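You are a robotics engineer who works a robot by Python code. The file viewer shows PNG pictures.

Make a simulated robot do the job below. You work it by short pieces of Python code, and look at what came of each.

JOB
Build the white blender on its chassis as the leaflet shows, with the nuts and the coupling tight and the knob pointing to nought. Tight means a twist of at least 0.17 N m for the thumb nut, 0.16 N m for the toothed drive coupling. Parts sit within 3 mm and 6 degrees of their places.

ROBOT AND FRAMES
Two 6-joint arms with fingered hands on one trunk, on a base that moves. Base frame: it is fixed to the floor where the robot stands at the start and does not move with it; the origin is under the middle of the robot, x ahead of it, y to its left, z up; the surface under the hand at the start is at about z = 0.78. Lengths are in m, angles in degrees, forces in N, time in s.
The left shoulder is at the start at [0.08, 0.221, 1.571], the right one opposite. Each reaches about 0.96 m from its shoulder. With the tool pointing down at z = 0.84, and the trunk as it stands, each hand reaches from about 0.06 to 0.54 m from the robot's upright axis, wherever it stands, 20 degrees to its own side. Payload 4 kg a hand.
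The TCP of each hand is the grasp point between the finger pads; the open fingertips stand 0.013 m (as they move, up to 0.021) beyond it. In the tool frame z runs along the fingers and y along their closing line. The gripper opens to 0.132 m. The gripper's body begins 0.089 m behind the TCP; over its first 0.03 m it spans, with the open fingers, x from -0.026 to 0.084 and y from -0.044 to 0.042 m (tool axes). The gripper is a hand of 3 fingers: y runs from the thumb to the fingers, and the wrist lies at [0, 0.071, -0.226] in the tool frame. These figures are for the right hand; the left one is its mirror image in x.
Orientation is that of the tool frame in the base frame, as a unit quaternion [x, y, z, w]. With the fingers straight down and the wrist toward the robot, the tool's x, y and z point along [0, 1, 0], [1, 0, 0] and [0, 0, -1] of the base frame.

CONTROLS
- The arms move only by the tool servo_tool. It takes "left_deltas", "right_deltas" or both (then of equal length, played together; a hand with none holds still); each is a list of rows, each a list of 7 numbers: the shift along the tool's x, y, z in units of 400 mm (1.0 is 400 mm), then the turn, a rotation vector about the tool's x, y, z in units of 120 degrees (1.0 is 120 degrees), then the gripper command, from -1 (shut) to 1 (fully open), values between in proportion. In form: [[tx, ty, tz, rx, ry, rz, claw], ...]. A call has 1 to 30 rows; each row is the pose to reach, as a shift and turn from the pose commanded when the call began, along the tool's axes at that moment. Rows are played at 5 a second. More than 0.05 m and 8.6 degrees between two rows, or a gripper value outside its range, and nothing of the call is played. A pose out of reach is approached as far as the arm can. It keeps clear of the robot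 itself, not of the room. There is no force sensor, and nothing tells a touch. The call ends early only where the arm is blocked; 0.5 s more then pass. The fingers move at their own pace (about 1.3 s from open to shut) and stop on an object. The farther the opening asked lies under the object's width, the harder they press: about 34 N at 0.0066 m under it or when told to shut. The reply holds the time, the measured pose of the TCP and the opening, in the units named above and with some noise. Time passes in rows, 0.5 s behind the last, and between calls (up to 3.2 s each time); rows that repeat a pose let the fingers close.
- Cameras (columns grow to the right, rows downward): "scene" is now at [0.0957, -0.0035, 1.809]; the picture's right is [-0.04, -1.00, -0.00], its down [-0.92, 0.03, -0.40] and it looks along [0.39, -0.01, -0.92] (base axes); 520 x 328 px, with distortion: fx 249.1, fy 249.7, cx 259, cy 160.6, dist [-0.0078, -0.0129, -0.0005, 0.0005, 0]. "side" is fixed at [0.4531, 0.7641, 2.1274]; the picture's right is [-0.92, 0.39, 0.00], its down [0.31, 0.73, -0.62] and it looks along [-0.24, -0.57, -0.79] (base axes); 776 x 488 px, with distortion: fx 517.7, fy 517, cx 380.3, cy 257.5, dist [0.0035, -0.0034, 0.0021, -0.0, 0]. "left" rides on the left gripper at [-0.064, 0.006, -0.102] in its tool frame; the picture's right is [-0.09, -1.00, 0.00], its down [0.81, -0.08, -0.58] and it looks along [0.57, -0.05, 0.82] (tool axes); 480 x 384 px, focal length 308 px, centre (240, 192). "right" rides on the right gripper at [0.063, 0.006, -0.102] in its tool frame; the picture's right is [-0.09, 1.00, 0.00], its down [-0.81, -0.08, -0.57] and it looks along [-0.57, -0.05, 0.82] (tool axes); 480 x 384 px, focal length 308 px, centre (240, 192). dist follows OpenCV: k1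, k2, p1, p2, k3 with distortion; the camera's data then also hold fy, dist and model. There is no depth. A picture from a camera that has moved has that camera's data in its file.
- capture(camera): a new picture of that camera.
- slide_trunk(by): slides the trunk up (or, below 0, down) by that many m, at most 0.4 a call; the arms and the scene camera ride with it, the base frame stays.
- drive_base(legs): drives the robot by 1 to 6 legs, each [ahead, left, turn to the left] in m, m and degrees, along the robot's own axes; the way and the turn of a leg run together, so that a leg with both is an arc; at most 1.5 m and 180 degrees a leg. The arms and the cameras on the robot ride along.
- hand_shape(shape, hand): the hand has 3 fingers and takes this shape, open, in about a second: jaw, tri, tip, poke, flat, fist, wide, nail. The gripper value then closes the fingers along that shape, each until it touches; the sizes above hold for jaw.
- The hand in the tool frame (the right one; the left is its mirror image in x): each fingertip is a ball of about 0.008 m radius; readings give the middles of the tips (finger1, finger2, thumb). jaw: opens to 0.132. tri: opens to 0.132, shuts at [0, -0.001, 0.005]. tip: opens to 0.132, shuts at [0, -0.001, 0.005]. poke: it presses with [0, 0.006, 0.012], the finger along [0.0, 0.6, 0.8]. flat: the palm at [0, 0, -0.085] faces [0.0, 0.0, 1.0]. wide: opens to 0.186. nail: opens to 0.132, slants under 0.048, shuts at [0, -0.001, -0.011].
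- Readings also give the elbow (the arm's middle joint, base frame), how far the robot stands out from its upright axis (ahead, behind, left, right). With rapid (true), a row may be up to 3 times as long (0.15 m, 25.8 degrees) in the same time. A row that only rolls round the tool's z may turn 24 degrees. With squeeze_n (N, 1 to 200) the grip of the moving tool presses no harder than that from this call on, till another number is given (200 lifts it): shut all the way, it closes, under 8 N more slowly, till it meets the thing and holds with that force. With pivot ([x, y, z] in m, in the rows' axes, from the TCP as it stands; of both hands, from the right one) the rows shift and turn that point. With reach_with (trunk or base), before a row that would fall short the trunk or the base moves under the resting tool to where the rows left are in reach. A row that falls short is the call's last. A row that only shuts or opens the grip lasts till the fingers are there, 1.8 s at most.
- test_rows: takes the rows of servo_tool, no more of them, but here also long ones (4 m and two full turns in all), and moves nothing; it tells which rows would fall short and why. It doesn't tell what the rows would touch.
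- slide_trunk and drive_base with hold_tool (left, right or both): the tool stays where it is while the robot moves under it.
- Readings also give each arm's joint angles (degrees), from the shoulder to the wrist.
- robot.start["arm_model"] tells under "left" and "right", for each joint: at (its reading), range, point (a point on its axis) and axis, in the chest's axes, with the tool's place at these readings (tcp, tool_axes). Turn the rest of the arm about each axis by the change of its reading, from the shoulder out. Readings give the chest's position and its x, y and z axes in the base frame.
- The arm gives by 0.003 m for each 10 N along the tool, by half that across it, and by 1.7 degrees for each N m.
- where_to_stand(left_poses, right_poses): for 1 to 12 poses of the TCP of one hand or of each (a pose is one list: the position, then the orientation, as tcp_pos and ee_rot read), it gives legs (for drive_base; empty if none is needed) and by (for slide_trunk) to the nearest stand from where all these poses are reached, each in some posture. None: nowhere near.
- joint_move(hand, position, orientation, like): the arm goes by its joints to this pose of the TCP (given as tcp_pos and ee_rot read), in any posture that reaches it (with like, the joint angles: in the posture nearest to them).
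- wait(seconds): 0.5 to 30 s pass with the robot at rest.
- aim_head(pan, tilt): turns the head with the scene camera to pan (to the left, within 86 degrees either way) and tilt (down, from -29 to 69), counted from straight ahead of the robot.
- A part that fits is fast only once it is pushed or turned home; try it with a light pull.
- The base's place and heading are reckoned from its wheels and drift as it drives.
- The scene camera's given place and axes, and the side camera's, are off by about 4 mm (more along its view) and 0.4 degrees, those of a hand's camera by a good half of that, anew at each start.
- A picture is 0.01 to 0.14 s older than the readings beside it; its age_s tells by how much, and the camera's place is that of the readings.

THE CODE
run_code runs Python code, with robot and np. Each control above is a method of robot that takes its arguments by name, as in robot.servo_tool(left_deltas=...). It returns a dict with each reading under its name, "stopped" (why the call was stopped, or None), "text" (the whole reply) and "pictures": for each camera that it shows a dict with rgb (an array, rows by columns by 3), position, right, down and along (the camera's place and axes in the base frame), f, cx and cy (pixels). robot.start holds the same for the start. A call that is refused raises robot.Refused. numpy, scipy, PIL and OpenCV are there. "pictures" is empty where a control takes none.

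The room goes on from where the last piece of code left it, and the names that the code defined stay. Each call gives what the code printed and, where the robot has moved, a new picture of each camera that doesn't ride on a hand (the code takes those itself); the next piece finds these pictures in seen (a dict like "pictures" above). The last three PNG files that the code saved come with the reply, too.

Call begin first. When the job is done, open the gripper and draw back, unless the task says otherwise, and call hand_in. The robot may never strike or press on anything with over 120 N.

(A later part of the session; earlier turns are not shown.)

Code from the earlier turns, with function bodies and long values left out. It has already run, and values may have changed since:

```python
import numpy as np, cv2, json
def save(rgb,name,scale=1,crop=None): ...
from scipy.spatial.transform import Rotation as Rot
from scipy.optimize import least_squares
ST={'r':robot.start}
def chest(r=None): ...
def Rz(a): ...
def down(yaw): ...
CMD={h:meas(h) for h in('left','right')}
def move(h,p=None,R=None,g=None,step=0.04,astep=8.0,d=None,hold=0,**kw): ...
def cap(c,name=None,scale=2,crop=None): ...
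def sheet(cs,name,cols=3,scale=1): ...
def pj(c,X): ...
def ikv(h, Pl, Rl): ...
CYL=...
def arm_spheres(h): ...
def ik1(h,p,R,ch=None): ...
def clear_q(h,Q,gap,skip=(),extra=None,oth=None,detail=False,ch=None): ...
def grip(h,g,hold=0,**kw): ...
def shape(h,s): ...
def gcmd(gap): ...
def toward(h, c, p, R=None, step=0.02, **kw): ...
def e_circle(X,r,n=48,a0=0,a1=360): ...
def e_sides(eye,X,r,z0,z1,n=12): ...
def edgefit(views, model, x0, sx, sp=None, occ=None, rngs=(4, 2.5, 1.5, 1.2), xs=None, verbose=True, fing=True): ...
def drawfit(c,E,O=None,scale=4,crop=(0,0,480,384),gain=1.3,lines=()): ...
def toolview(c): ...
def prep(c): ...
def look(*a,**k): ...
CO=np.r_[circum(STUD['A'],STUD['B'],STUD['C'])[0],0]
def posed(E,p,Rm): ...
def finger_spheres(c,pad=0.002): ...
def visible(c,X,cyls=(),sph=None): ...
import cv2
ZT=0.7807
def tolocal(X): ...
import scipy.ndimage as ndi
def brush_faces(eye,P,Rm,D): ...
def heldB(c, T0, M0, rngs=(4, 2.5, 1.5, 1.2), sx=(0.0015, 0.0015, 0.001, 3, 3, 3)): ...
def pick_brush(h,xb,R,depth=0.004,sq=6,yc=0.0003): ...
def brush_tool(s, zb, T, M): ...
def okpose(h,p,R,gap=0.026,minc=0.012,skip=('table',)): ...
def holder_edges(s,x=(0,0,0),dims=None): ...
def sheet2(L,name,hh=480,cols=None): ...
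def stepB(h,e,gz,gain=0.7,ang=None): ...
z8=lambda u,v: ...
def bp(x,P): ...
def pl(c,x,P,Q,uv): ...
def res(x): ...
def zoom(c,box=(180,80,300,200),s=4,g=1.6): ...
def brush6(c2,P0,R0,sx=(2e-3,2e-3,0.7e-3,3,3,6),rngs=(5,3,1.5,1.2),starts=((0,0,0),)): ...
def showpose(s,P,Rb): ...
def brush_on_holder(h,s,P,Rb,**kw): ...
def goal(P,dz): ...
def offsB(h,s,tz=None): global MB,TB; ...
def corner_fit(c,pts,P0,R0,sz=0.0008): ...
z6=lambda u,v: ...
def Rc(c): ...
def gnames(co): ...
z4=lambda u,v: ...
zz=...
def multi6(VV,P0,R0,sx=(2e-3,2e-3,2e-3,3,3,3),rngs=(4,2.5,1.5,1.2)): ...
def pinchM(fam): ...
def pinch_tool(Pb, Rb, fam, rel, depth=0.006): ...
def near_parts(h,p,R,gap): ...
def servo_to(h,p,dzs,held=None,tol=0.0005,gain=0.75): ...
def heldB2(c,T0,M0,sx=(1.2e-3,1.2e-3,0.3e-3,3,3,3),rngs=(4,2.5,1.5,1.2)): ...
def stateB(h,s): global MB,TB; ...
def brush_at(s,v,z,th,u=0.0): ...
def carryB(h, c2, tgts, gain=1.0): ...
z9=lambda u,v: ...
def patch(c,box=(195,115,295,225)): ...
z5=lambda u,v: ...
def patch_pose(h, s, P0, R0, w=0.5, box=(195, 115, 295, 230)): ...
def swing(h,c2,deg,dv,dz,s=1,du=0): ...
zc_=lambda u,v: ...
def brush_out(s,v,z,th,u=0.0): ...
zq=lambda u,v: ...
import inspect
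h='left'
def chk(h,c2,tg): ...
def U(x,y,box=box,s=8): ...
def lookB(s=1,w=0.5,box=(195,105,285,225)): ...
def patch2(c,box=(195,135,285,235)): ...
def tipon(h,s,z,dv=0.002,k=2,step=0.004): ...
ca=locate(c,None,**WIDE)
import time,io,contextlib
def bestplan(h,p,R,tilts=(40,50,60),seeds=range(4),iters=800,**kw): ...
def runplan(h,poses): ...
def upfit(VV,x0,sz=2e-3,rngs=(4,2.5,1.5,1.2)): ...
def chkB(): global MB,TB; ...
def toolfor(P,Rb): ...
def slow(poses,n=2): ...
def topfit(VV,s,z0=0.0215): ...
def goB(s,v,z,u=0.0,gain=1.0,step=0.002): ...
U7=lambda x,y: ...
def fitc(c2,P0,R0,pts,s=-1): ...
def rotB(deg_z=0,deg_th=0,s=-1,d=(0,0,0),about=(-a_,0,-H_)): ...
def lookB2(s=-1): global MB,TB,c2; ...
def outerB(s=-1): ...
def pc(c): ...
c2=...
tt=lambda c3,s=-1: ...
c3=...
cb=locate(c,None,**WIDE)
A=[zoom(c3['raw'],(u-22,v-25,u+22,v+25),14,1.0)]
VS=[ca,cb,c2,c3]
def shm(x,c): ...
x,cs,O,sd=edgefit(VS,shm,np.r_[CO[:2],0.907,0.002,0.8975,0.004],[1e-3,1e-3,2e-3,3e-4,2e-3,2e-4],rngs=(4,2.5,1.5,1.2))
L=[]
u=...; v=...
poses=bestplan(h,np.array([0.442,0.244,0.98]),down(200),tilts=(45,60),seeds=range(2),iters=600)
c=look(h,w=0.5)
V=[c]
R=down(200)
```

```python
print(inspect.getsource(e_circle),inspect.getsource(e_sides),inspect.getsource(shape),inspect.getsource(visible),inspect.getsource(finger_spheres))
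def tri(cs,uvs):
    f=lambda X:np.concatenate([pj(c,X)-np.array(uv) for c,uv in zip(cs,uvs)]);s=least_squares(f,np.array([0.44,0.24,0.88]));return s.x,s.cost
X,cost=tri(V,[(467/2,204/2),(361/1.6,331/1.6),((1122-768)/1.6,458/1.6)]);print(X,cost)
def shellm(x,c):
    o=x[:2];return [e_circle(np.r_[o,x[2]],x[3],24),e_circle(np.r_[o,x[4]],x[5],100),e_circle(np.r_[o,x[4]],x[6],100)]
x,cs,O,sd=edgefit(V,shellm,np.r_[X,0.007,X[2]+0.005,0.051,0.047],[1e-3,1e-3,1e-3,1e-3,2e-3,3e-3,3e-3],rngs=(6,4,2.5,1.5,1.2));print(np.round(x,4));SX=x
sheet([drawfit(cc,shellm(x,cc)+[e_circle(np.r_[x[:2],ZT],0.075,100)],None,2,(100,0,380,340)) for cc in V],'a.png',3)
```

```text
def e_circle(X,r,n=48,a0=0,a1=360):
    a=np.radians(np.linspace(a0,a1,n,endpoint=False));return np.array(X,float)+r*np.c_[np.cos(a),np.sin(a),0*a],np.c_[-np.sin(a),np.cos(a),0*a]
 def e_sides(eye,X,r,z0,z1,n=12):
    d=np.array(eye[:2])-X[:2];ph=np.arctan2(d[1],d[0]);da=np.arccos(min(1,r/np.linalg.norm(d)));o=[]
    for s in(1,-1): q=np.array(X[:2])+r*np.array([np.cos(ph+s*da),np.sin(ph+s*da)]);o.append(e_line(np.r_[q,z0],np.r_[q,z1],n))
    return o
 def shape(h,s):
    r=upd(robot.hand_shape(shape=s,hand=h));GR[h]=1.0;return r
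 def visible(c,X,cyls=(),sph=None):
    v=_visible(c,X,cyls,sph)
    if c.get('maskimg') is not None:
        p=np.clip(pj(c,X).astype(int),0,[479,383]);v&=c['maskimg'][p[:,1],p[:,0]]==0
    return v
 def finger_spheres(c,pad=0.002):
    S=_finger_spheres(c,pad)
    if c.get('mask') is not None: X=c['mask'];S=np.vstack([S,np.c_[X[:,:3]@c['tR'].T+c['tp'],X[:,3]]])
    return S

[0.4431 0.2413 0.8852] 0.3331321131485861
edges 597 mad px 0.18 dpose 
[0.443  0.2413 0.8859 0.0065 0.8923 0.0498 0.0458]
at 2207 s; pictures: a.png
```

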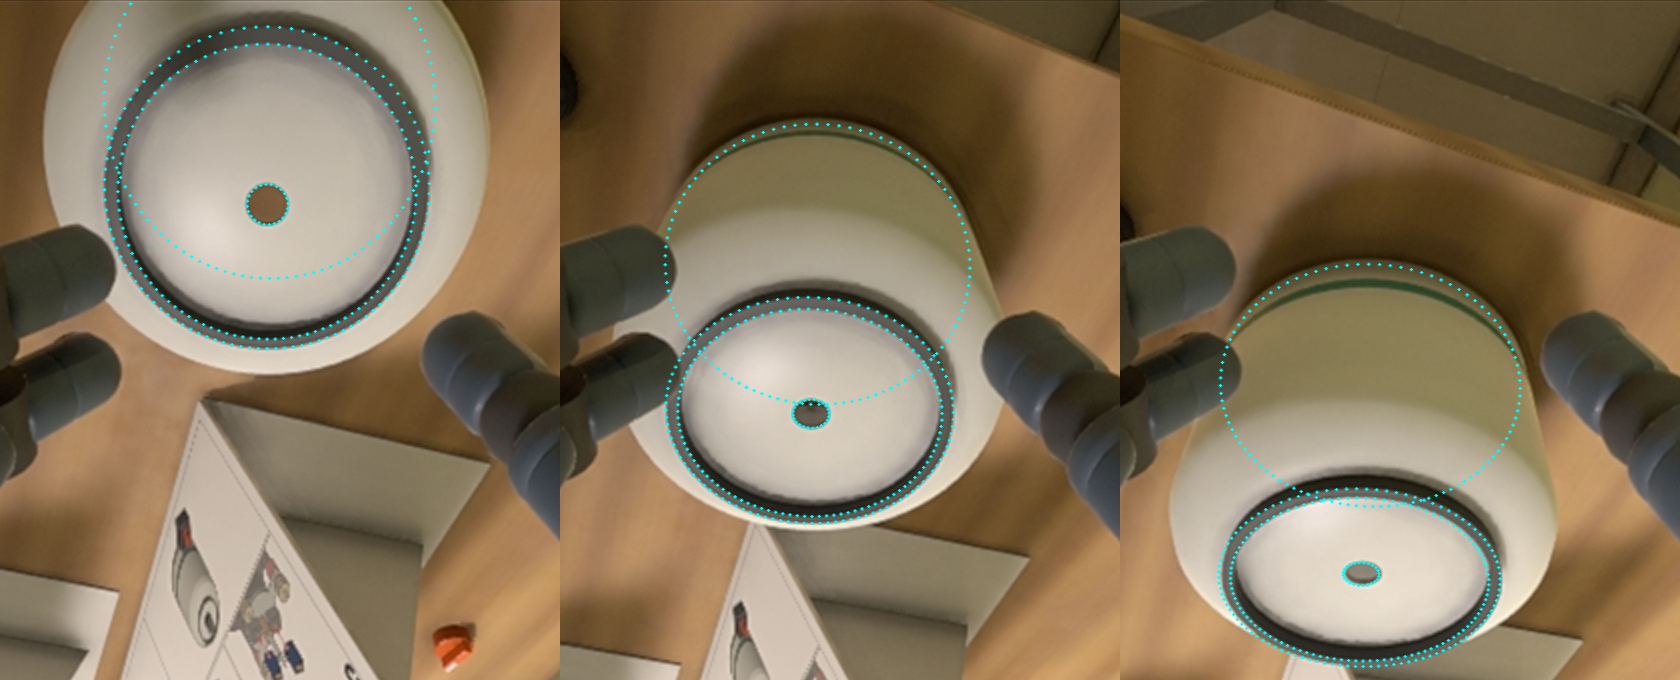

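```python
zs=np.arange(0.781,0.888,0.005);prof=[]
for cc in V[1:]:
    a=cc['rgb'].astype(float);r,g,b=a[...,0],a[...,1],a[...,2]
    wood=(r>g*1.22);wood=ndi.binary_opening(wood,iterations=1)
    row=[]
    for z in zs:
        rm=None
        for rr in np.arange(0.055,0.085,0.0005):
            X=e_circle(np.r_[SX[:2],z],rr,180)[0];p=pj(cc,X).astype(int);ok=(p[:,0]>=0)&(p[:,0]<480)&(p[:,1]>=0)&(p[:,1]<384);p=p[ok]
            if wood[p[:,1],p[:,0]].sum()>=6: rm=rr;break
        row.append(rm or np.nan)
    prof.append(row)
print(np.round(np.c_[zs-ZT,np.array(prof).T]*1000,1))
r=shape(h,'wide');print(r['left_fingertips'],r['left_finger_gap'])
c=look(h,w=0.3);print(np.round(c['tips']*1000,1))
save(c['rgb'],'a.png',2)
```

```text
[[  0.3  74.5  67.5]
 [  5.3  76.   68.5]
 [ 10.3  75.5  69. ]
 [ 15.3  75.5  70. ]
 [ 20.3  75.5  71.5]
 [ 25.3  76.   77.5]
 [ 30.3  76.   77. ]
 [ 35.3  76.   75. ]
 [ 40.3  76.   75.5]
 [ 45.3  76.   75.5]
 [ 50.3  76.   75.5]
 [ 55.3  76.   75. ]
 [ 60.3  76.   74.5]
 [ 65.3  75.5  73.5]
 [ 70.3  75.5  73.5]
 [ 75.3  75.   73.5]
 [ 80.3  75.   74. ]
 [ 85.3  75.   74. ]
 [ 90.3  74.   73. ]
 [ 95.3  71.5  70.5]
 [100.3  67.   64.5]
 [105.3  62.   57.5]]
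[[-0.013, 0.1018, -0.0107], [0.0118, 0.0995, -0.0115], [-0.0003, -0.1017, -0.0141]] 0.1856
Traceback (most recent call last):
  File "code298", line 15, in <module>
    c=look(h,w=0.3);print(np.round(c['tips']*1000,1))
  File "code68", line 5, in look
    def look(*a,**k): return prep(_look(*a,**k))
                                  ~~~~~^^^^^^^^
  File "code42", line 7, in look
    if w: wait(w)
          ~~~~^^^
  File "code9", line 2, in wait
    def wait(s=0.5): return upd(robot.wait(seconds=s))
                                ~~~~~~~~~~^^^^^^^^^^^
Refused: 0.3 is not a number from 0.5 to 30
at 2207 s; pictures: scene, side
```

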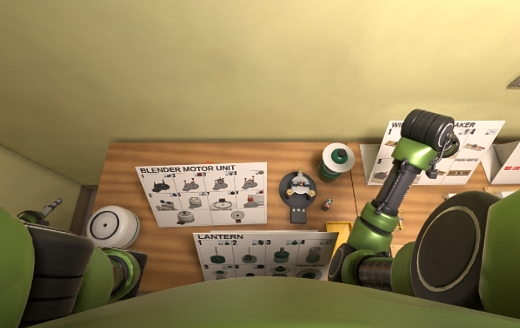

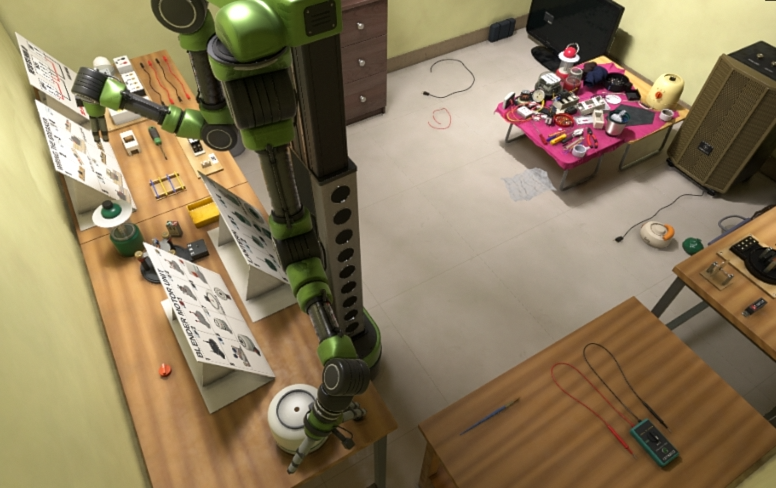

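```python
c=look(h,w=0.5);L=[c];s1=cap('side')
for g in (0.152/0.093-1,0.14/0.093-1):
    r=grip(h,g,hold=1);print(g,r['left_finger_gap'],r['left_fingertips']);L.append(look(h,w=0.5))
s2=cap('side')
sheet(L,'a.png',3)
save(np.hstack([zoom(s,(260,350,380,488),5,1.3) for s in (s1,s2)]),'b.png')
print(robot.start['text'][:200] if False else '')
```

```text
0.6344086021505375 0.1486 [[-0.0115, 0.0842, 0.0007], [0.0123, 0.0833, 0.0001], [-0.0002, -0.0852, -0.0007]]
0.5053763440860217 0.1385 [[-0.0129, 0.0776, 0.0027], [0.0123, 0.0786, 0.0023], [-0.0002, -0.0786, 0.001]]
at 2212 s; pictures: scene, side, a.png, b.png
```

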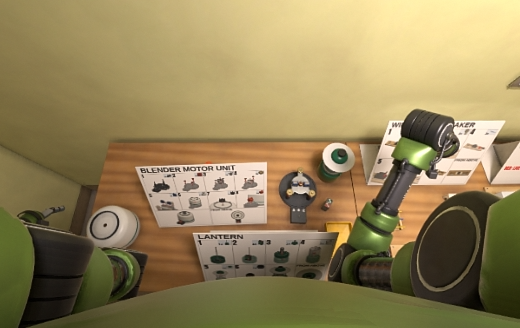

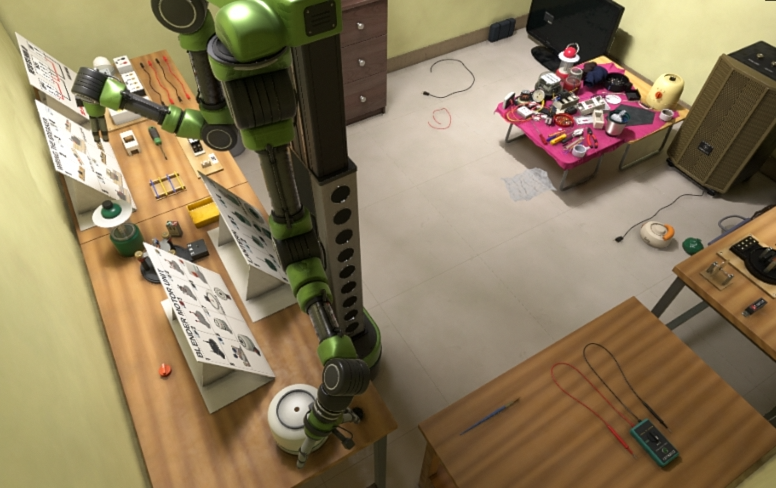

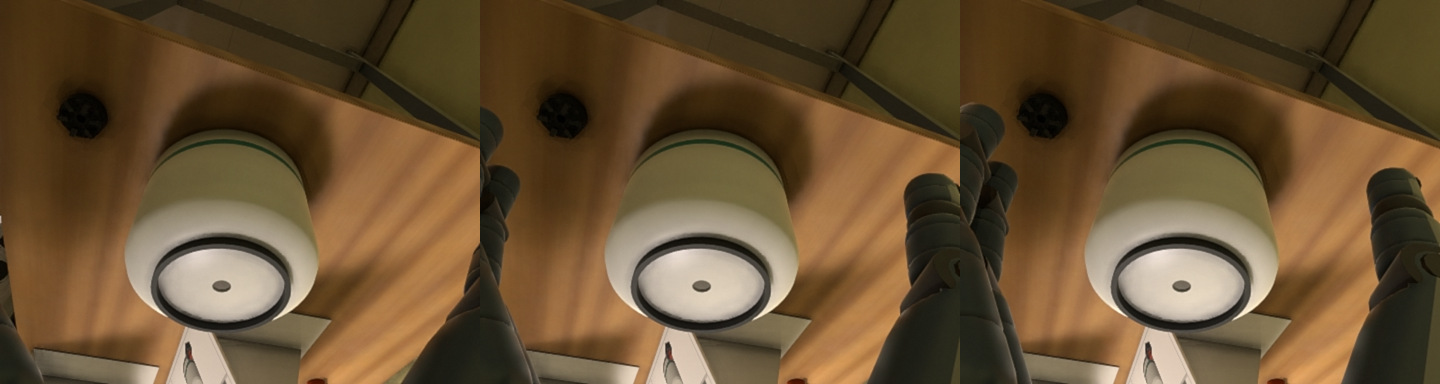

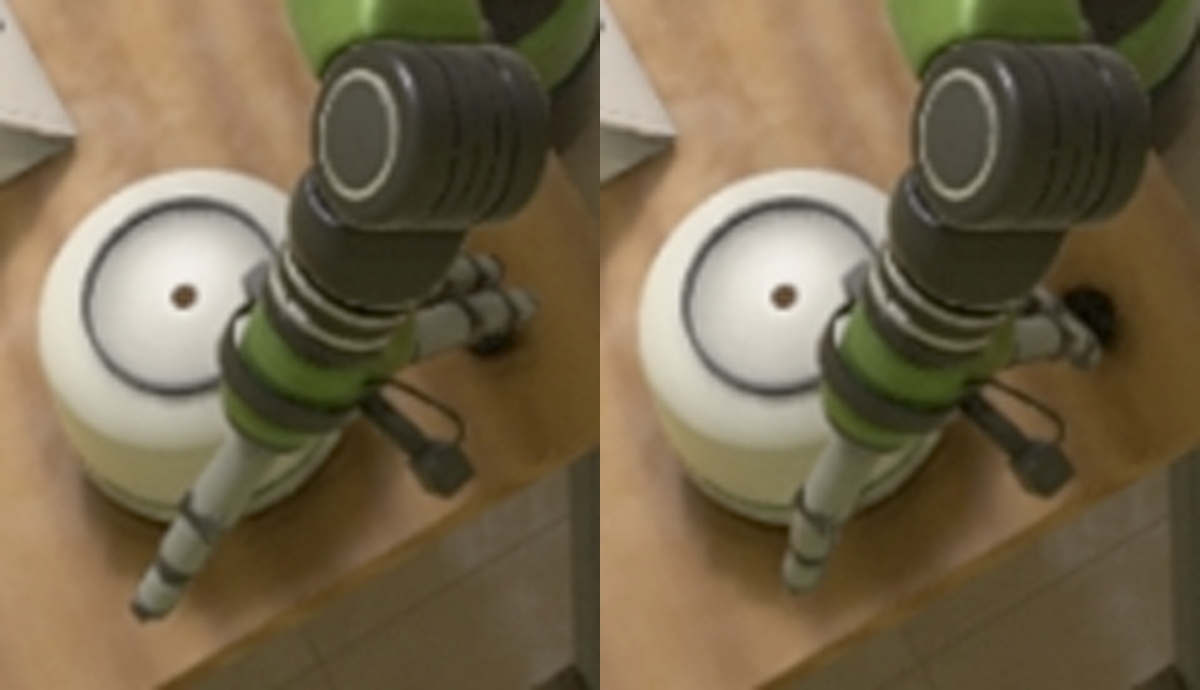

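```python
def toolpt(c,uv,x=0.0):
    d=c['right']*(uv[0]-c['cx'])/c['f']+c['down']*(uv[1]-c['cy'])/c['f']+c['along'];o=c['tR'].T@(c['position']-c['tp']);d=c['tR'].T@d;return o+d*(x-o[0])/d[0]
for cc in L[1:]:
    a=cc['rgb'].astype(float);r,g,b=a[...,0],a[...,1],a[...,2];m=~(r>g*1.2)
    o=[]
    for v in range(176,340,12):
        xs=[x for x in range(395,480) if m[v,x:x+4].all() and a[v,x].sum()<230]
        if xs: o.append(np.round(toolpt(cc,(xs[0],v))[1:]*1000).astype(int).tolist())
    print(o)
save(np.hstack([zoom(cc,(360,150,480,384),4,2.0) for cc in L]),'a.png')
```

```text
[[-92, 16], [-81, 5], [-77, -4], [-71, -12], [-68, -19], [-64, -26], [-62, -31], [-59, -37], [-57, -41], [-58, -46], [-53, -50], [-52, -53], [-48, -57], [-43, -60]]
[[-79, 14], [-72, 4], [-68, -5], [-71, -12], [-62, -20], [-59, -26], [-57, -32], [-55, -37], [-53, -42], [-52, -46], [-47, -50], [-48, -54], [-44, -57], [-40, -61]]
at 2212 s; pictures: a.png
```

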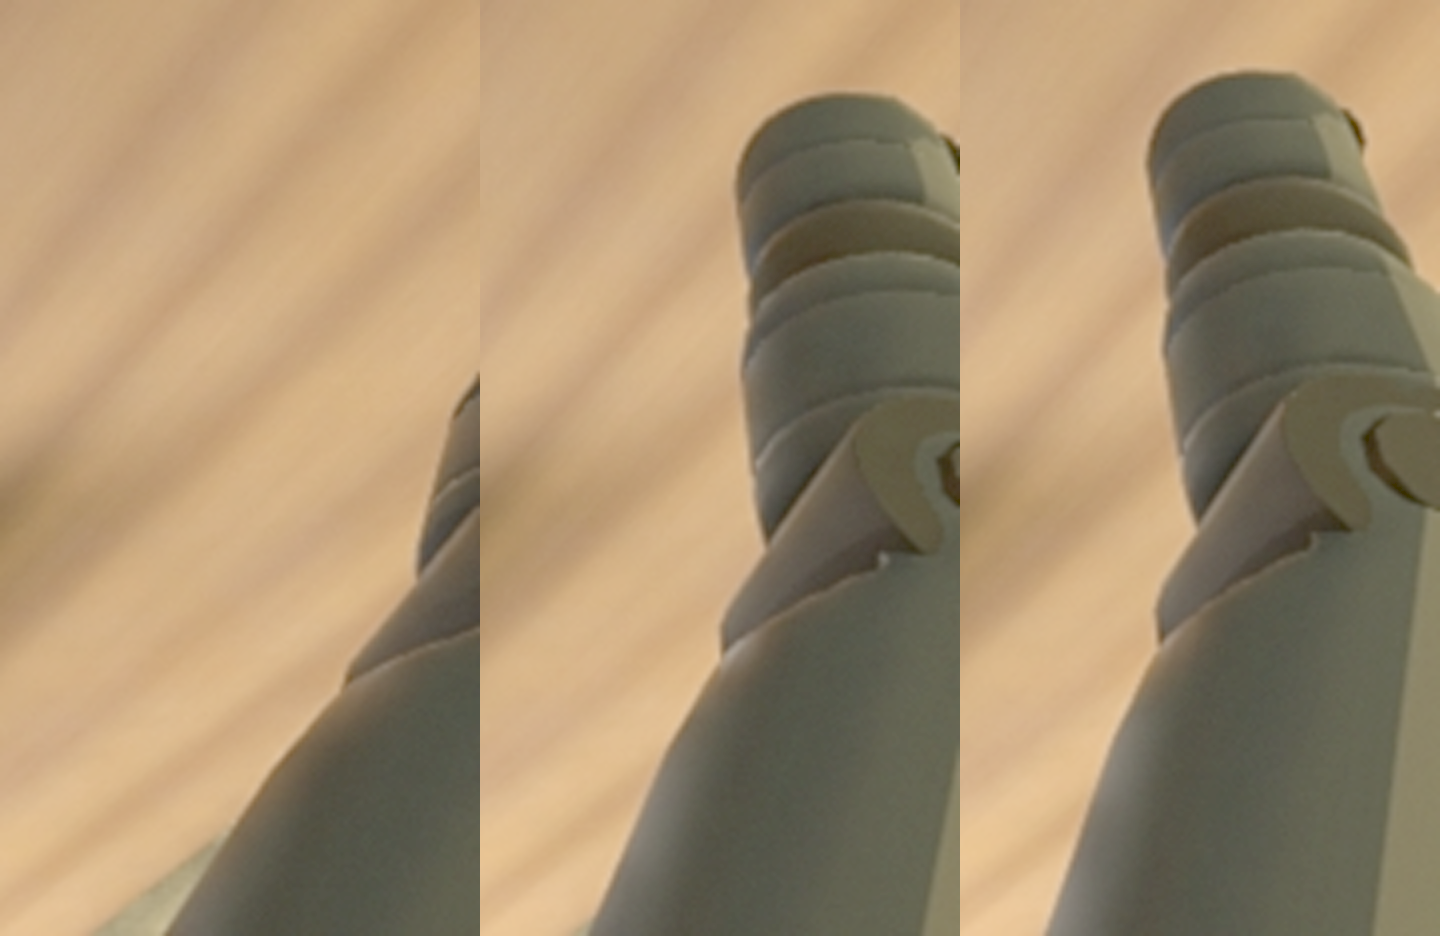

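```python
SHELLS=np.array([[0.058*np.cos(a),0.058*np.sin(a),z,0.021] for z in(0.012,0.045,0.077) for a in np.radians(np.arange(0,360,30))]+[[0,0,0.06,0.035]])
print(np.round(chest()[0],3))
oth=arm_spheres('right')
print('pick')
for yw in range(150,350,20):
    o=[]
    for z in (0.872,0.93,1.03):
        q,m=ik1(h,np.r_[SX[:2],z],down(yw));o.append((round(float(m)),)+clear_q(h,q[None],0.186,('shell','table'),None,oth,True)[:2])
    print(yw,o,np.round(q))
print('place')
for yw in range(-180,180,15):
    o=[]
    for z in (0.885,0.95,1.03):
        q,m=ik1(h,np.r_[CO[:2],z],down(yw));o.append((round(float(m)),)+clear_q(h,q[None],0.186,('chassis','shaft','table','box','batt'),SHELLS,oth,True)[:2])
    print(yw,o,np.round(q))
```

```text
[ 0.278 -0.326  1.549]
pick
150 [(17, 0.086, 'fixed'), (9, 0.081, 'fixed'), (-3, 0.095, 'fixed')] [  71.    1.    0.  109.   43. -118.   88.]
170 [(29, 0.103, 'fixed'), (22, 0.102, 'fixed'), (9, 0.103, 'fixed')] [  72.   -3.    0.  113.   42. -106.  103.]
190 [(35, 0.095, 'column'), (35, 0.089, 'column'), (21, 0.097, 'column')] [ 72.  -6.   0. 117.  37. -94. 118.]
210 [(38, 0.078, 'column'), (38, 0.072, 'column'), (27, 0.08, 'column')] [ 69. -10.   0. 120.  29. -82. 135.]
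230 [(25, 0.066, 'column'), (21, 0.06, 'column'), (16, 0.067, 'column')] [ 65. -12.   0. 122.  16. -73. 156.]
250 [(-7, 0.06, 'column'), (-8, 0.053, 'column'), (-8, 0.061, 'column')] [  61.  -13.    0.  123.   -0.  -70. -180.]
270 [(26, 0.056, 'fixed'), (22, 0.055, 'column'), (17, 0.064, 'column')] [  56.  -12.    0.  122.  -17.  -74. -155.]
290 [(52, 0.048, 'fixed'), (43, 0.06, 'fixed'), (27, 0.077, 'column')] [  52.  -10.    0.  120.  -29.  -82. -135.]
310 [(42, 0.051, 'fixed'), (34, 0.059, 'fixed'), (21, 0.089, 'fixed')] [  50.   -6.    0.  117.  -38.  -94. -117.]
330 [(29, 0.075, 'fixed'), (21, 0.072, 'fixed'), (9, 0.09, 'fixed')] [  49.   -3.    0.  113.  -42. -106. -102.]
place
-180 [(49, 0.038, 'fixed'), (46, 0.038, 'fixed'), (35, 0.038, 'fixed')] [ -58.   12.    0.   95.  -29.  -80. -133.]
-165 [(47, 0.039, 'fixed'), (38, 0.039, 'fixed'), (27, 0.03, 'arm')] [ -59.   15.    0.   92.  -36.  -88. -119.]
-150 [(38, 0.038, 'fixed'), (29, 0.038, 'fixed'), (19, 0.016, 'arm')] [ -60.   17.    0.   88.  -40.  -96. -107.]
-135 [(30, 0.039, 'fixed'), (21, 0.039, 'fixed'), (11, 0.006, 'arm')] [ -60.   20.    0.   84.  -41. -104.  -95.]
-120 [(23, 0.038, 'fixed'), (13, 0.038, 'fixed'), (2, 0.0, 'arm')] [ -59.   23.    0.   79.  -41. -113.  -82.]
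-105 [(18, 0.039, 'fixed'), (6, 0.039, 'fixed'), (-5, 0.002, 'arm')] [ -58.   26.    0.   75.  -38. -120.  -69.]
-90 [(14, 0.028, 'fixed'), (0, 0.028, 'fixed'), (-12, 0.005, 'arm')] [ -57.   28.    0.   71.  -32. -127.  -55.]
-75 [(12, 0.012, 'fixed'), (-4, 0.012, 'fixed'), (-17, 0.012, 'arm')] [ -56.   30.    0.   68.  -24. -132.  -39.]
-60 [(1, 0.008, 'fixed'), (-6, 0.009, 'fixed'), (-21, 0.022, 'arm')] [ -54.   31.    0.   66.  -14. -136.  -22.]
-45 [(-99, 0.01, 'fixed'), (-7, 0.009, 'fixed'), (-22, 0.036, 'arm')] [ -52.   32.    0.   65.   -2. -137.   -3.]
-30 [(-99, 0.018, 'fixed'), (-7, 0.018, 'fixed'), (-21, 0.038, 'fixed')] [ -50.   32.    0.   66.   11. -136.   16.]
-15 [(9, 0.039, 'fixed'), (-5, 0.039, 'fixed'), (-18, 0.039, 'fixed')] [ -48.   30.    0.   67.   22. -133.   34.]
0 [(14, 0.038, 'fixed'), (-1, 0.038, 'fixed'), (-13, 0.038, 'fixed')] [ -47.   29.    0.   70.   30. -128.   51.]
15 [(17, 0.039, 'fixed'), (4, 0.039, 'fixed'), (-7, 0.039, 'fixed')] [ -45.   26.    0.   74.   37. -122.   66.]
30 [(21, 0.037, 'fixed'), (11, 0.038, 'fixed'), (0, 0.038, 'fixed')] [ -44.   24.    0.   78.   40. -115.   79.]
45 [(28, 0.039, 'fixed'), (18, 0.039, 'fixed'), (8, 0.039, 'fixed')] [ -44.   21.    0.   82.   41. -107.   91.]
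60 [(36, 0.038, 'fixed'), (27, 0.038, 'fixed'), (17, 0.038, 'fixed')] [-44.  18.   0.  87.  40. -98. 103.]
75 [(45, 0.033, 'fixed'), (36, 0.039, 'fixed'), (25, 0.029, 'fixed')] [-44.  15.   0.  91.  37. -90. 116.]
90 [(54, 0.029, 'fixed'), (44, 0.037, 'fixed'), (33, 0.021, 'fixed')] [-45.  13.   0.  94.  32. -82. 129.]
105 [(40, 0.018, 'fixed'), (34, 0.018, 'fixed'), (28, 0.021, 'fixed')] [-47.  11.   0.  97.  24. -75. 144.]
120 [(19, 0.008, 'fixed'), (16, 0.008, 'fixed'), (12, 0.035, 'fixed')] [-49.  10.   0.  98.  13. -70. 160.]
135 [(-5, 0.011, 'fixed'), (-5, 0.011, 'fixed'), (-6, 0.039, 'fixed')] [-51.   9.   0.  99.   2. -68. 178.]
150 [(13, 0.027, 'fixed'), (10, 0.027, 'fixed'), (7, 0.038, 'fixed')] [ -54.    9.    0.   99.  -10.  -69. -165.]
165 [(35, 0.039, 'fixed'), (29, 0.039, 'fixed'), (24, 0.039, 'fixed')] [ -56.   10.    0.   97.  -21.  -74. -148.]
at 2212 s; pictures: none, as the robot has not moved
```

```python
def cpath(W,step=0.015,astep=3):
    out=[]
    for a,b in zip(W[:-1],W[1:]):
        a,b=np.array(a,float),np.array(b,float);n=int(max(np.linalg.norm(b[:3]-a[:3])/step,abs(b[3]-a[3])/astep))+1
        out+=[a+(b-a)*k/n for k in range(1,n+1)]
    return np.array(out)
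def cchk(W,gap=0.155,extra=SHELLS,skip=('shell','table','chassis','shaft'),verbose=True):
    P=cpath(W);cp,cR=chest();Q,ok,mg=ikv(h,(P[:,:3]-cp)@cR,np.array([cR.T@down(y) for y in P[:,3]]))
    cl=clear_q(h,Q,gap,skip,extra,oth);i=cl.argmin()
    if verbose: print('marg',round(float(mg.min()),1),np.round(P[mg.argmin()],2),'clear',clear_q(h,Q[i:i+1],gap,skip,extra,oth,True),np.round(P[i],2),'max dq',np.round(np.abs(np.diff(Q,axis=0)).max(),1))
    return min(cl.min(),0.002*mg.min(),0.1-0.01*np.abs(np.diff(Q,axis=0)).max())
from scipy.optimize import minimize
def mk(x): return [(0.443,0.2413,0.92,310),(x[0],x[1],x[2],x[3]*100),(x[4],x[5],x[6],x[7]*100),(x[8],x[9],max(x[10],1.03),x[11]*100),(CO[0],CO[1],1.035,180)]
x0=np.array([0.66,0.27,0.96,2.8,0.80,0.08,1.0,2.4,0.80,-0.30,1.04,2.0])
cchk(mk(x0))
rs=np.random.RandomState(0);best=(cchk(mk(x0),verbose=False),x0);t0=time.time()
while time.time()-t0<25:
    x=best[1]+rs.randn(12)*np.tile([0.015,0.02,0.015,0.08],3)*(rs.rand(12)<0.4);v=cchk(mk(x),verbose=False)
    if v>best[0]: best=(v,x)
print(best[0],np.round(mk(best[1]),3));cchk(mk(best[1]));WS=mk(best[1])
```

```text
marg 34.2 [  0.72  -0.39   1.04 186.67] clear (-0.013, 'fixed', (0, 46)) [  0.8    0.08   1.   240.  ] max dq 1.8
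0.03737425589561462 [[  0.443   0.241   0.92  310.   ]
 [  0.654   0.304   0.924 278.738]
 [  0.745   0.101   0.965 232.805]
 [  0.806  -0.364   1.03  227.22 ]
 [  0.687  -0.439   1.035 180.   ]]
marg 21.2 [  0.81  -0.36   1.03 227.22] clear (0.037, 'fixed', (0, 46)) [  0.75   0.1    0.96 232.81] max dq 2.5
at 2212 s; pictures: none, as the robot has not moved
```

```python
def mk2(x): return [(0.443,0.2413,0.92,195),(x[0],x[1],x[2],x[3]*100),(x[4],x[5],x[6],x[7]*100),(x[8],x[9],max(x[10],1.03),x[11]*100),(CO[0],CO[1],1.035,62)]
x0=np.array([0.654,0.30,0.93,1.65,0.745,0.10,0.965,1.2,0.80,-0.36,1.03,0.8])
best=(cchk(mk2(x0)),x0);t0=time.time()
while time.time()-t0<25:
    x=best[1]+rs.randn(12)*np.tile([0.012,0.02,0.015,0.08],3)*(rs.rand(12)<0.4);v=cchk(mk2(x),verbose=False)
    if v>best[0]: best=(v,x)
print(best[0],np.round(mk2(best[1]),3));cchk(mk2(best[1]));WS2=mk2(best[1])
cchk([(CO[0],CO[1],1.035,62),(CO[0],CO[1],0.885,62)],0.186,skip=('table','chassis','shaft','box','batt'))
```

```text
marg 17.2 [ 0.69 -0.44  1.03 62.  ] clear (0.03, 'fixed', (0, 34)) [  0.77  -0.13   1.   100.  ] max dq 3.1
0.03447882182392644 [[  0.443   0.241   0.92  195.   ]
 [  0.664   0.324   0.935 154.545]
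 [  0.745   0.126   0.962 143.305]
 [  0.801  -0.375   1.032 103.993]
 [  0.687  -0.439   1.035  62.   ]]
marg 17.2 [ 0.69 -0.44  1.03 62.  ] clear (0.035, 'fixed', (0, 42)) [  0.75   0.11   0.96 142.15] max dq 4.2
marg 19.1 [ 0.69 -0.44  1.02 62.  ] clear (0.038, 'fixed', (0, 80)) [ 0.69 -0.44  0.88 62.  ] max dq 3.7
at 2212 s; pictures: none, as the robot has not moved
```

```python
grip(h,1.0,hold=0)
R=down(195);move(h,d=(0,0,0.02),verbose=False);move(h,np.r_[SX[:2],0.95],R,step=0.02,verbose=False)
def shellfit(c,x0,rngs=(6,4,2.5,1.5,1.2),sz=1.5e-3):
    m=lambda x,c:shellm(np.r_[x[:3],SX[3],x[2]+SX[4]-SX[2],SX[5:7]],c)
    x,cs,O,sd=edgefit([c],m,np.array(x0[:3],float),[3e-3,3e-3,sz],rngs=rngs,verbose=False);return x
xs=SX[:3]
for z in (0.91,0.872):
    c=look(h,w=0.5);xs=shellfit(c,xs);print(np.round(xs,4),np.round((c['tp']-xs)*1000,1))
    toward(h,c,np.r_[xs[:2],z+xs[2]-SX[2]],R,step=0.008)
c=look(h,w=0.5);xs=shellfit(c,xs);print(np.round(xs,4),np.round((c['tp']-xs)*1000,1));save(c['rgb'],'a.png',1.5)
```

```text
[0.4431 0.2408 0.8866] [-0.5  0.3 64.5]
[0.4424 0.2418 0.8865] [ 1.6  0.7 21.9]
[0.4427 0.2413 0.8862] [ -0.9   0.2 -13.7]
at 2220 s; pictures: scene, side, a.png
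```

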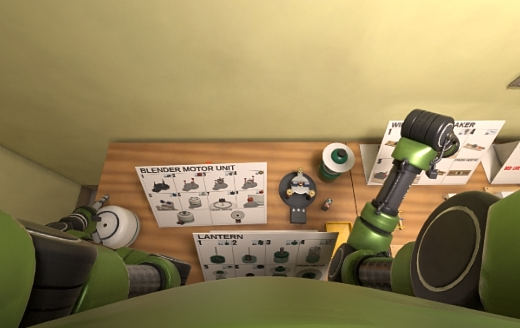

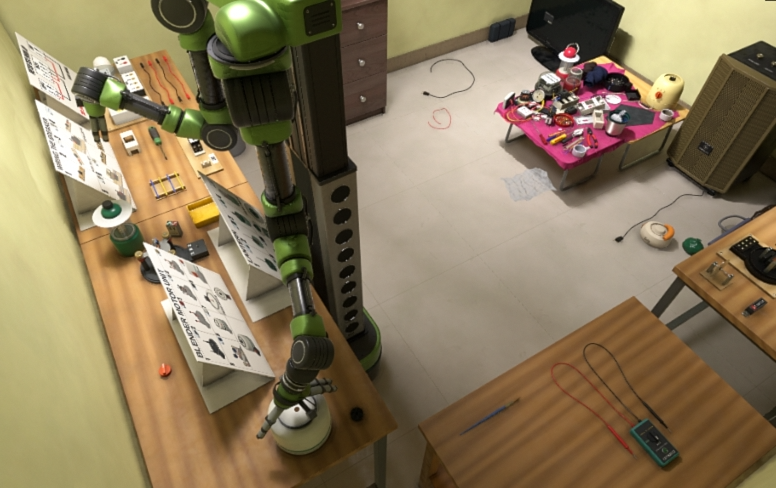

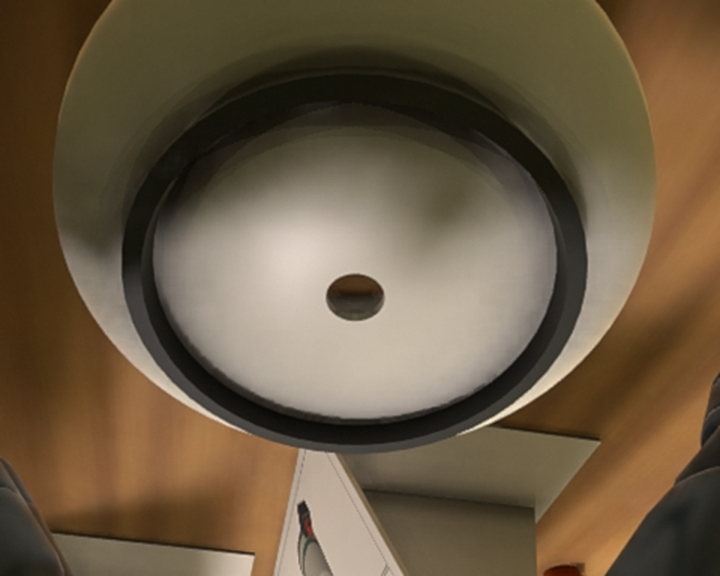

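```python
def shell_edges(P,Rm):
    dz=SX[4]-SX[2];return posed([e_circle((0,0,0),SX[3],24),e_circle((0,0,dz),SX[5],100),e_circle((0,0,dz),SX[6],100)],P,Rm)
def heldS(c,T0,M0,rngs=(6,4,2.5,1.5,1.2)):
    tc=prep(toolview(c));g=lambda x:Rot.from_rotvec(np.radians([x[3],x[4],0])).as_matrix()@M0
    x,cs,O,sd=edgefit([tc],lambda x,c:shell_edges(x[:3],g(x)),np.r_[T0,0,0],[3e-3,3e-3,3e-3,3,3],rngs=rngs,verbose=False,fing=False);return x[:3],g(x),O[0][2].sum()
def chkS(w=0.5):
    global TS,MS
    c=look(h,w=w);TS,MS,n=heldS(c,TS,MS);ax=c['tR']@MS[:,2];print('T',np.round(TS*1000,1),'axis in tool',np.round(np.degrees(MS[:2,2]),1),'world',np.round(np.degrees(ax[:2]),1),n,'gap',ST['r'][h+'_finger_gap'],'z top %.4f'%(c['tp']+c['tR']@TS)[2]);return c
TS=c['tR'].T@(xs-c['tp']);MS=c['tR'].T@Rz(0);c=chkS()
grip(h,0.16/0.093-1,hold=1,squeeze_n=15);c=chkS()
r=grip(h,0.12/0.093-1,hold=4,squeeze_n=15);print(r['left_fingertips']);c=chkS()
move(h,d=(0,0,0.008),step=0.002,verbose=False);c=chkS()
for i in range(2): c=chkS(w=5)
save(c['rgb'],'a.png',1.5)
```

```text
T [  0.3  -0.9 -13.7] axis in tool [ 0.  -0.1] world [0.1 0. ] 212 gap 0.1858 z top 0.8862
T [  0.3  -0.9 -13.7] axis in tool [ 0.  -0.1] world [0.1 0. ] 215 gap 0.1576 z top 0.8862
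[[-0.0111, 0.077, 0.002], [0.0124, 0.0776, 0.0032], [0.0004, -0.0803, 0.0014]]
T [  0.6  -2.1 -13.2] axis in tool [-0.  -0.1] world [-0.   0.1] 216 gap 0.1468 z top 0.8863
T [  0.2  -1.8 -13. ] axis in tool [2.4 1.8] world [-1.  -2.8] 45 gap 0.1298 z top 0.8943
T [ -1.1  -1.8 -13.9] axis in tool [6.3 1.2] world [ 0.5 -6.5] 86 gap 0.1285 z top 0.8950
T [ -1.2  -1.5 -14.3] axis in tool [7.2 1.6] world [ 0.3 -7.4] 84 gap 0.1285 z top 0.8956
at 2237 s; pictures: scene, side, a.png
```

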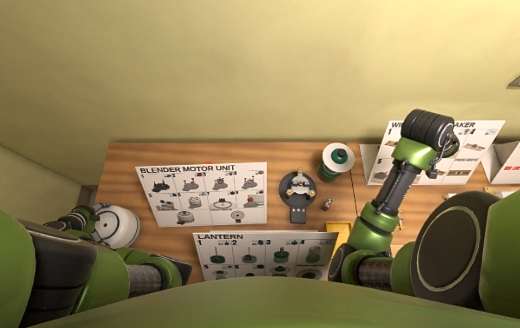

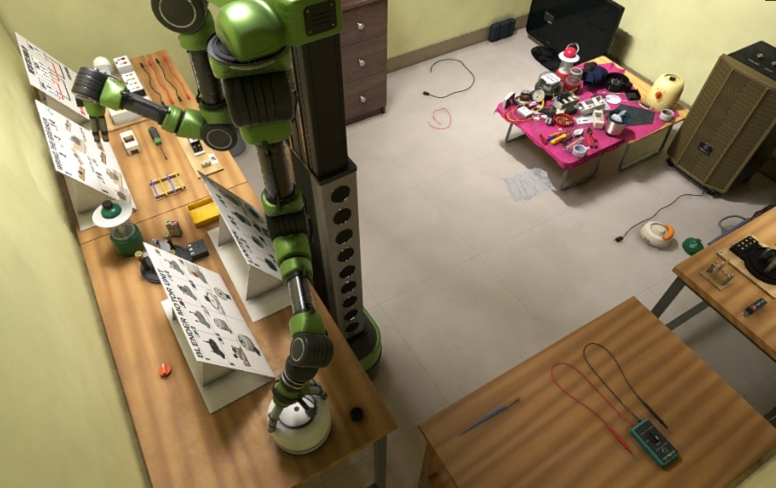

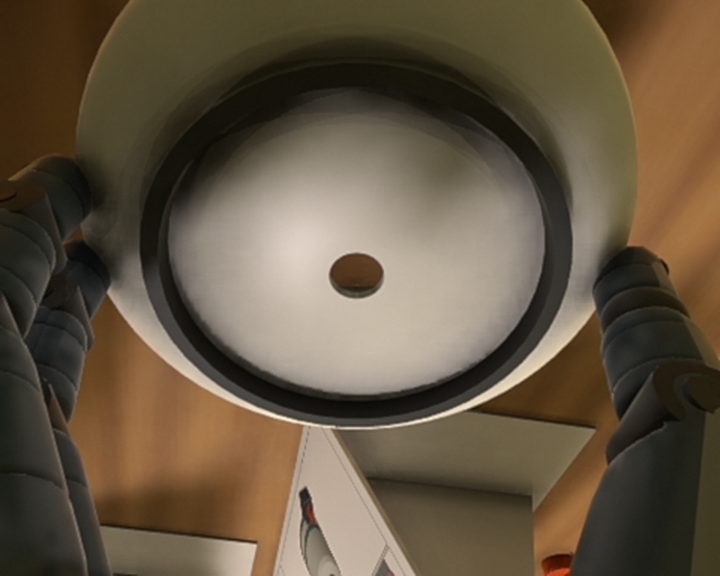

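```python
grip(h,1.0,hold=1);move(h,d=(0,0,0.03),step=0.01,verbose=False)
c=look(h,w=0.5);xs=shellfit(c,xs);print(np.round(xs,4));V.append(c)
# silhouette points of the shell against the wood, along radial scans
def silpts(cc,cen):
    a=cc['sm'] if False else cv2.GaussianBlur(cc['rgb'].astype(np.float32),(0,0),0.6);rat=a[...,0]/(a[...,1]+1);o=[];u0=pj(cc,np.r_[cen,0.86])
    for t in np.radians(np.arange(0,360,4)):
        rr=np.arange(40,260,0.25);P=u0+rr[:,None]*[np.cos(t),np.sin(t)];ok=(P[:,0]>1)&(P[:,0]<478)&(P[:,1]>1)&(P[:,1]<382);P=P[ok]
        v=ndi.map_coordinates(rat,(P-0.5).T[::-1],order=1);w=np.convolve(v>1.27,np.ones(12),'valid')>=12
        if w.any(): o.append(P[w.argmax()])
    return np.array(o)
import matplotlib;matplotlib.use('Agg')
import matplotlib.pyplot as plt
plt.figure(figsize=(9,9));zz=np.linspace(0.78,0.895,60)
for cc,col,cen in zip(V,'rgbk',[SX[:2]]*3+[xs[:2]]):
    for uv in silpts(cc,cen):
        d=cc['right']*(uv[0]-cc['cx'])/cc['f']+cc['down']*(uv[1]-cc['cy'])/cc['f']+cc['along'];X=cc['position']+((zz-cc['position'][2])/d[2])[:,None]*d
        plt.plot(np.linalg.norm(X[:,:2]-cen,axis=1)*1000,(zz-ZT)*1000,col,lw=0.4)
plt.xlim(40,100);plt.ylim(0,115);plt.gca().set_aspect('equal');plt.grid();plt.savefig('a.png',dpi=110)
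```

```text
[0.4434 0.2402 0.8858]
Traceback (most recent call last):
  File "code306", line 11, in <module>
    import matplotlib;matplotlib.use('Agg')
    ^^^^^^^^^^^^^^^^^
ModuleNotFoundError: No module named 'matplotlib'
at 2240 s; pictures: scene, side
```

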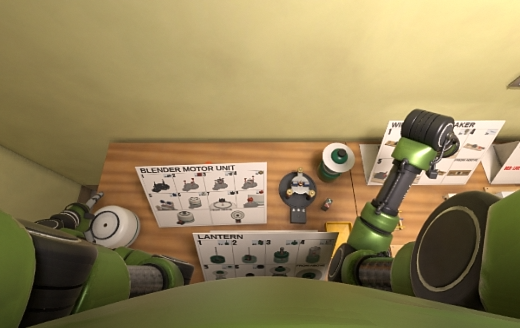

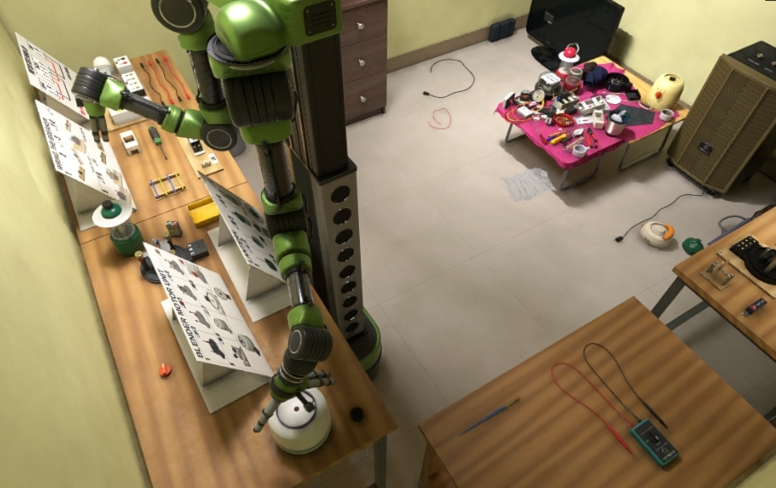

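```python
im=np.full((1000,600,3),255,np.uint8);T_=lambda r,z:np.c_[(r-35)*8,970-z*8]
for r in range(40,110,10): cv2.line(im,(int((r-35)*8),0),(int((r-35)*8),1000),(200,200,200));cv2.putText(im,str(r),(int((r-35)*8),990),0,0.5,(0,0,0))
for z in range(0,120,10): cv2.line(im,(0,970-z*8),(600,970-z*8),(200,200,200));cv2.putText(im,str(z),(2,968-z*8),0,0.5,(0,0,0))
zz=np.linspace(0.78,0.895,60)
for cc,col,cen in zip(V,[(255,0,0),(0,160,0),(0,0,255),(0,0,0)],[SX[:2]]*3+[xs[:2]]):
    for uv in silpts(cc,cen):
        d=cc['right']*(uv[0]-cc['cx'])/cc['f']+cc['down']*(uv[1]-cc['cy'])/cc['f']+cc['along'];X=cc['position']+((zz-cc['position'][2])/d[2])[:,None]*d
        cv2.polylines(im,[np.round(T_(np.linalg.norm(X[:,:2]-cen,axis=1)*1000,(zz-ZT)*1000)).astype(np.int32)],False,col,1,cv2.LINE_AA)
save(im,'a.png')
```

```text
at 2240 s; pictures: a.png
```

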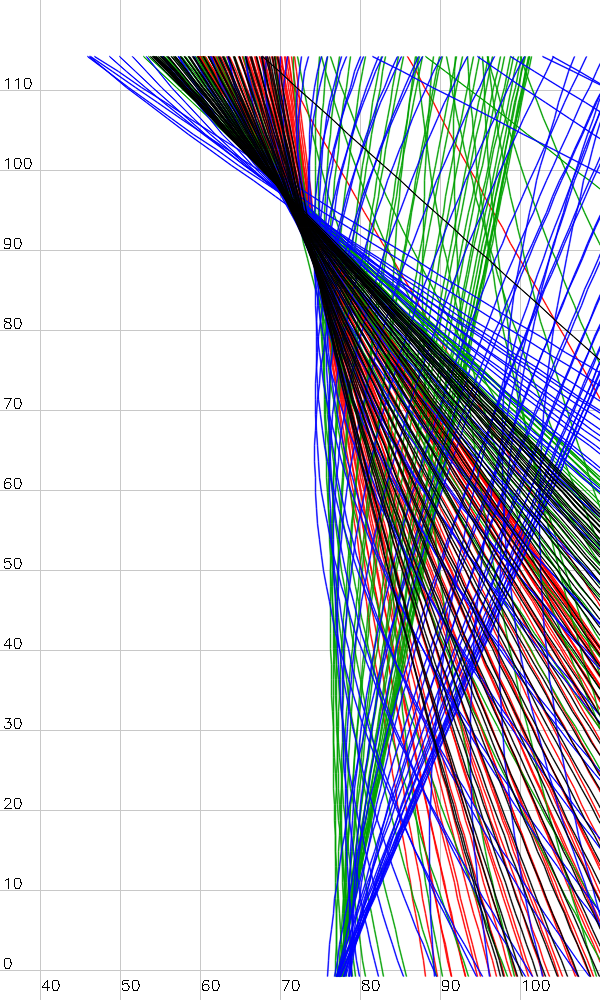

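```python
move(h,d=(0,0,0.015),verbose=False)
shape(h,'jaw');r=grip(h,gcmd(0.108),hold=2,squeeze_n=12);print(r['left_fingertips'])
R=down(195)
for dz in (0.018,0.0115):
    c=look(h,w=0.5);xs=shellfit(c,xs);print(np.round(xs,4),np.round((c['tp']-xs)*1000,1))
    toward(h,c,xs+[0,0,dz],R,step=0.004)
c=look(h,w=0.5);xs=shellfit(c,xs);print(np.round(xs,4),np.round((c['tp']-xs)*1000,1),np.round((c['tp']-CMD[h][0])*1000,1));i1=c['rgb']
TS=c['tR'].T@(xs-c['tp']);MS=c['tR'].T@Rz(0)
r=grip(h,gcmd(0.088),hold=4,squeeze_n=12);print(r['left_fingertips']);c=chkS();i2=c['rgb']
sheet([i1,i2],'a.png',2,1.5)
```

```text
[[-0.0113, 0.0622, 0.0052], [0.0117, 0.0616, 0.005], [0.0004, -0.0634, 0.0034]]
[0.4431 0.241  0.8857] [ 0.1 -0.1 38.3]
[0.4435 0.2409 0.8858] [-1.   1.3 18.1]
[0.4429 0.2399 0.8859] [ 0.1 -0.4 13.2] [ 0.   0.3 -1. ]
[[-0.0118, 0.0536, 0.0064], [0.0119, 0.0537, 0.0046], [0.0, -0.0549, 0.0036]]
T [-0.4  0.1 13.2] axis in tool [-0.  -0.2] world [0.1 0. ] 204 gap 0.0917 z top 0.8860
at 2250 s; pictures: scene, side, a.png
```

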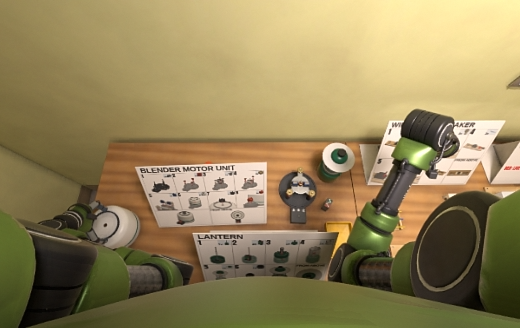

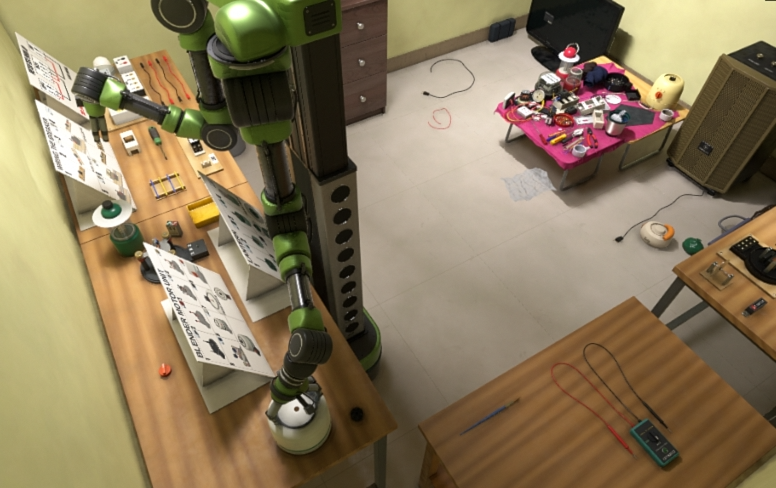

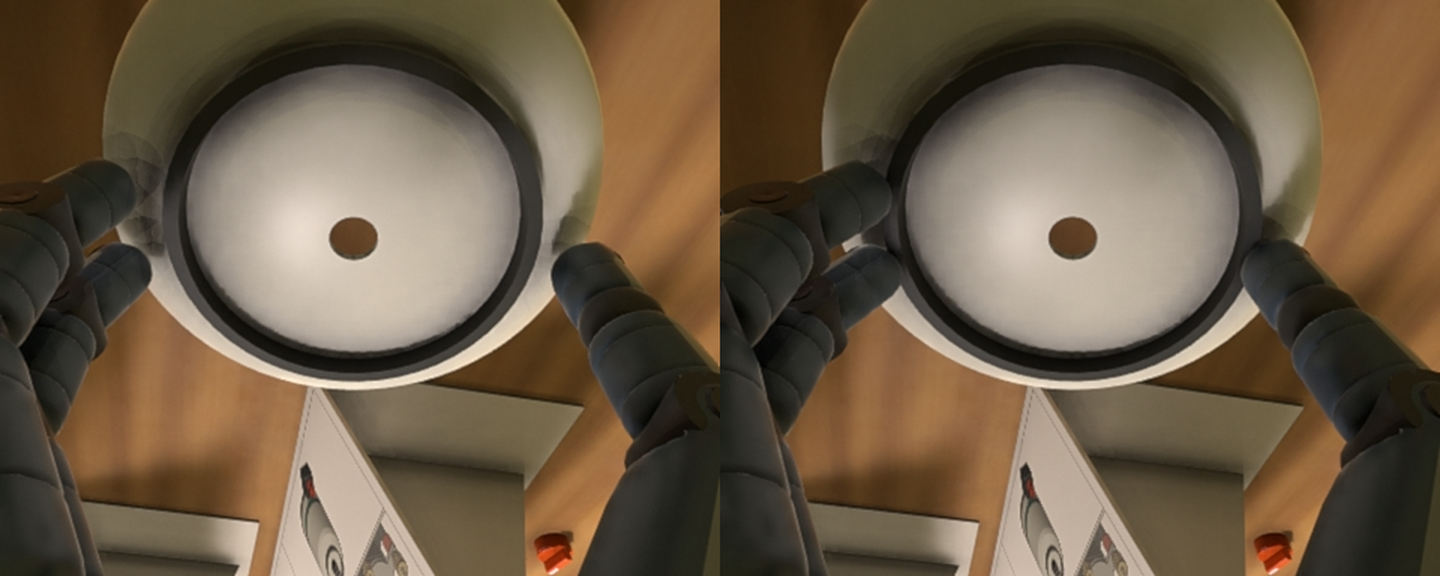

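```python
r=grip(h,gcmd(0.108),hold=1)
move(h,d=(0,0,-0.003),step=0.001,verbose=False)
c=chkS();print(np.round((c['tp']-CMD[h][0])*1000,1))
r=grip(h,gcmd(0.085),hold=5,squeeze_n=15);print(r['left_fingertips']);c=chkS();i1=c['rgb'];print(np.round((c['tp']-CMD[h][0])*1000,1))
for i in range(3):
    move(h,d=(0,0,0.003),step=0.001,verbose=False);c=chkS();print(np.round(c['tips']*1000,1).tolist())
c=chkS(w=5)
sheet([i1,c['rgb']],'a.png',2,1.5)
```

```text
T [-0.9 -0.3 10.5] axis in tool [-0.  -0.1] world [0.1 0. ] 217 gap 0.1082 z top 0.8855
[-0.2  0.5 -1.1]
[[-0.0122, 0.0537, 0.0055], [0.0121, 0.0548, 0.0053], [0.0001, -0.054, 0.0042]]
T [-1.2  0.8 11.1] axis in tool [-0.1 -0.1] world [0. 0.] 207 gap 0.0899 z top 0.8861
[ 0.4 -0.1  0.1]
T [-1.3  0.5 12. ] axis in tool [-0.1 -0.7] world [0.5 0.2] 208 gap 0.0891 z top 0.8863
[[-12.2, 53.7, 5.5], [12.1, 54.8, 5.3], [0.1, -54.0, 4.2]]
T [-0.6  0.7 13.9] axis in tool [-3.9  2.8] world [-3.9  3. ] 91 gap 0.0824 z top 0.8897
[[-12.5, 51.3, 5.1], [12.0, 50.1, 4.1], [-0.5, -48.8, 3.8]]
T [-2.  -1.6 13. ] axis in tool [-5.2 -3.7] world [2.3 6. ] 101 gap 0.0852 z top 0.8921
[[-12.5, 51.3, 5.1], [12.0, 50.1, 4.1], [0.2, -52.3, 4.1]]
T [-1.5 -2.2 14.2] axis in tool [-6.7 -3.7] world [1.9 7.4] 100 gap 0.0852 z top 0.8907
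at 2265 s; pictures: scene, side, a.png
```

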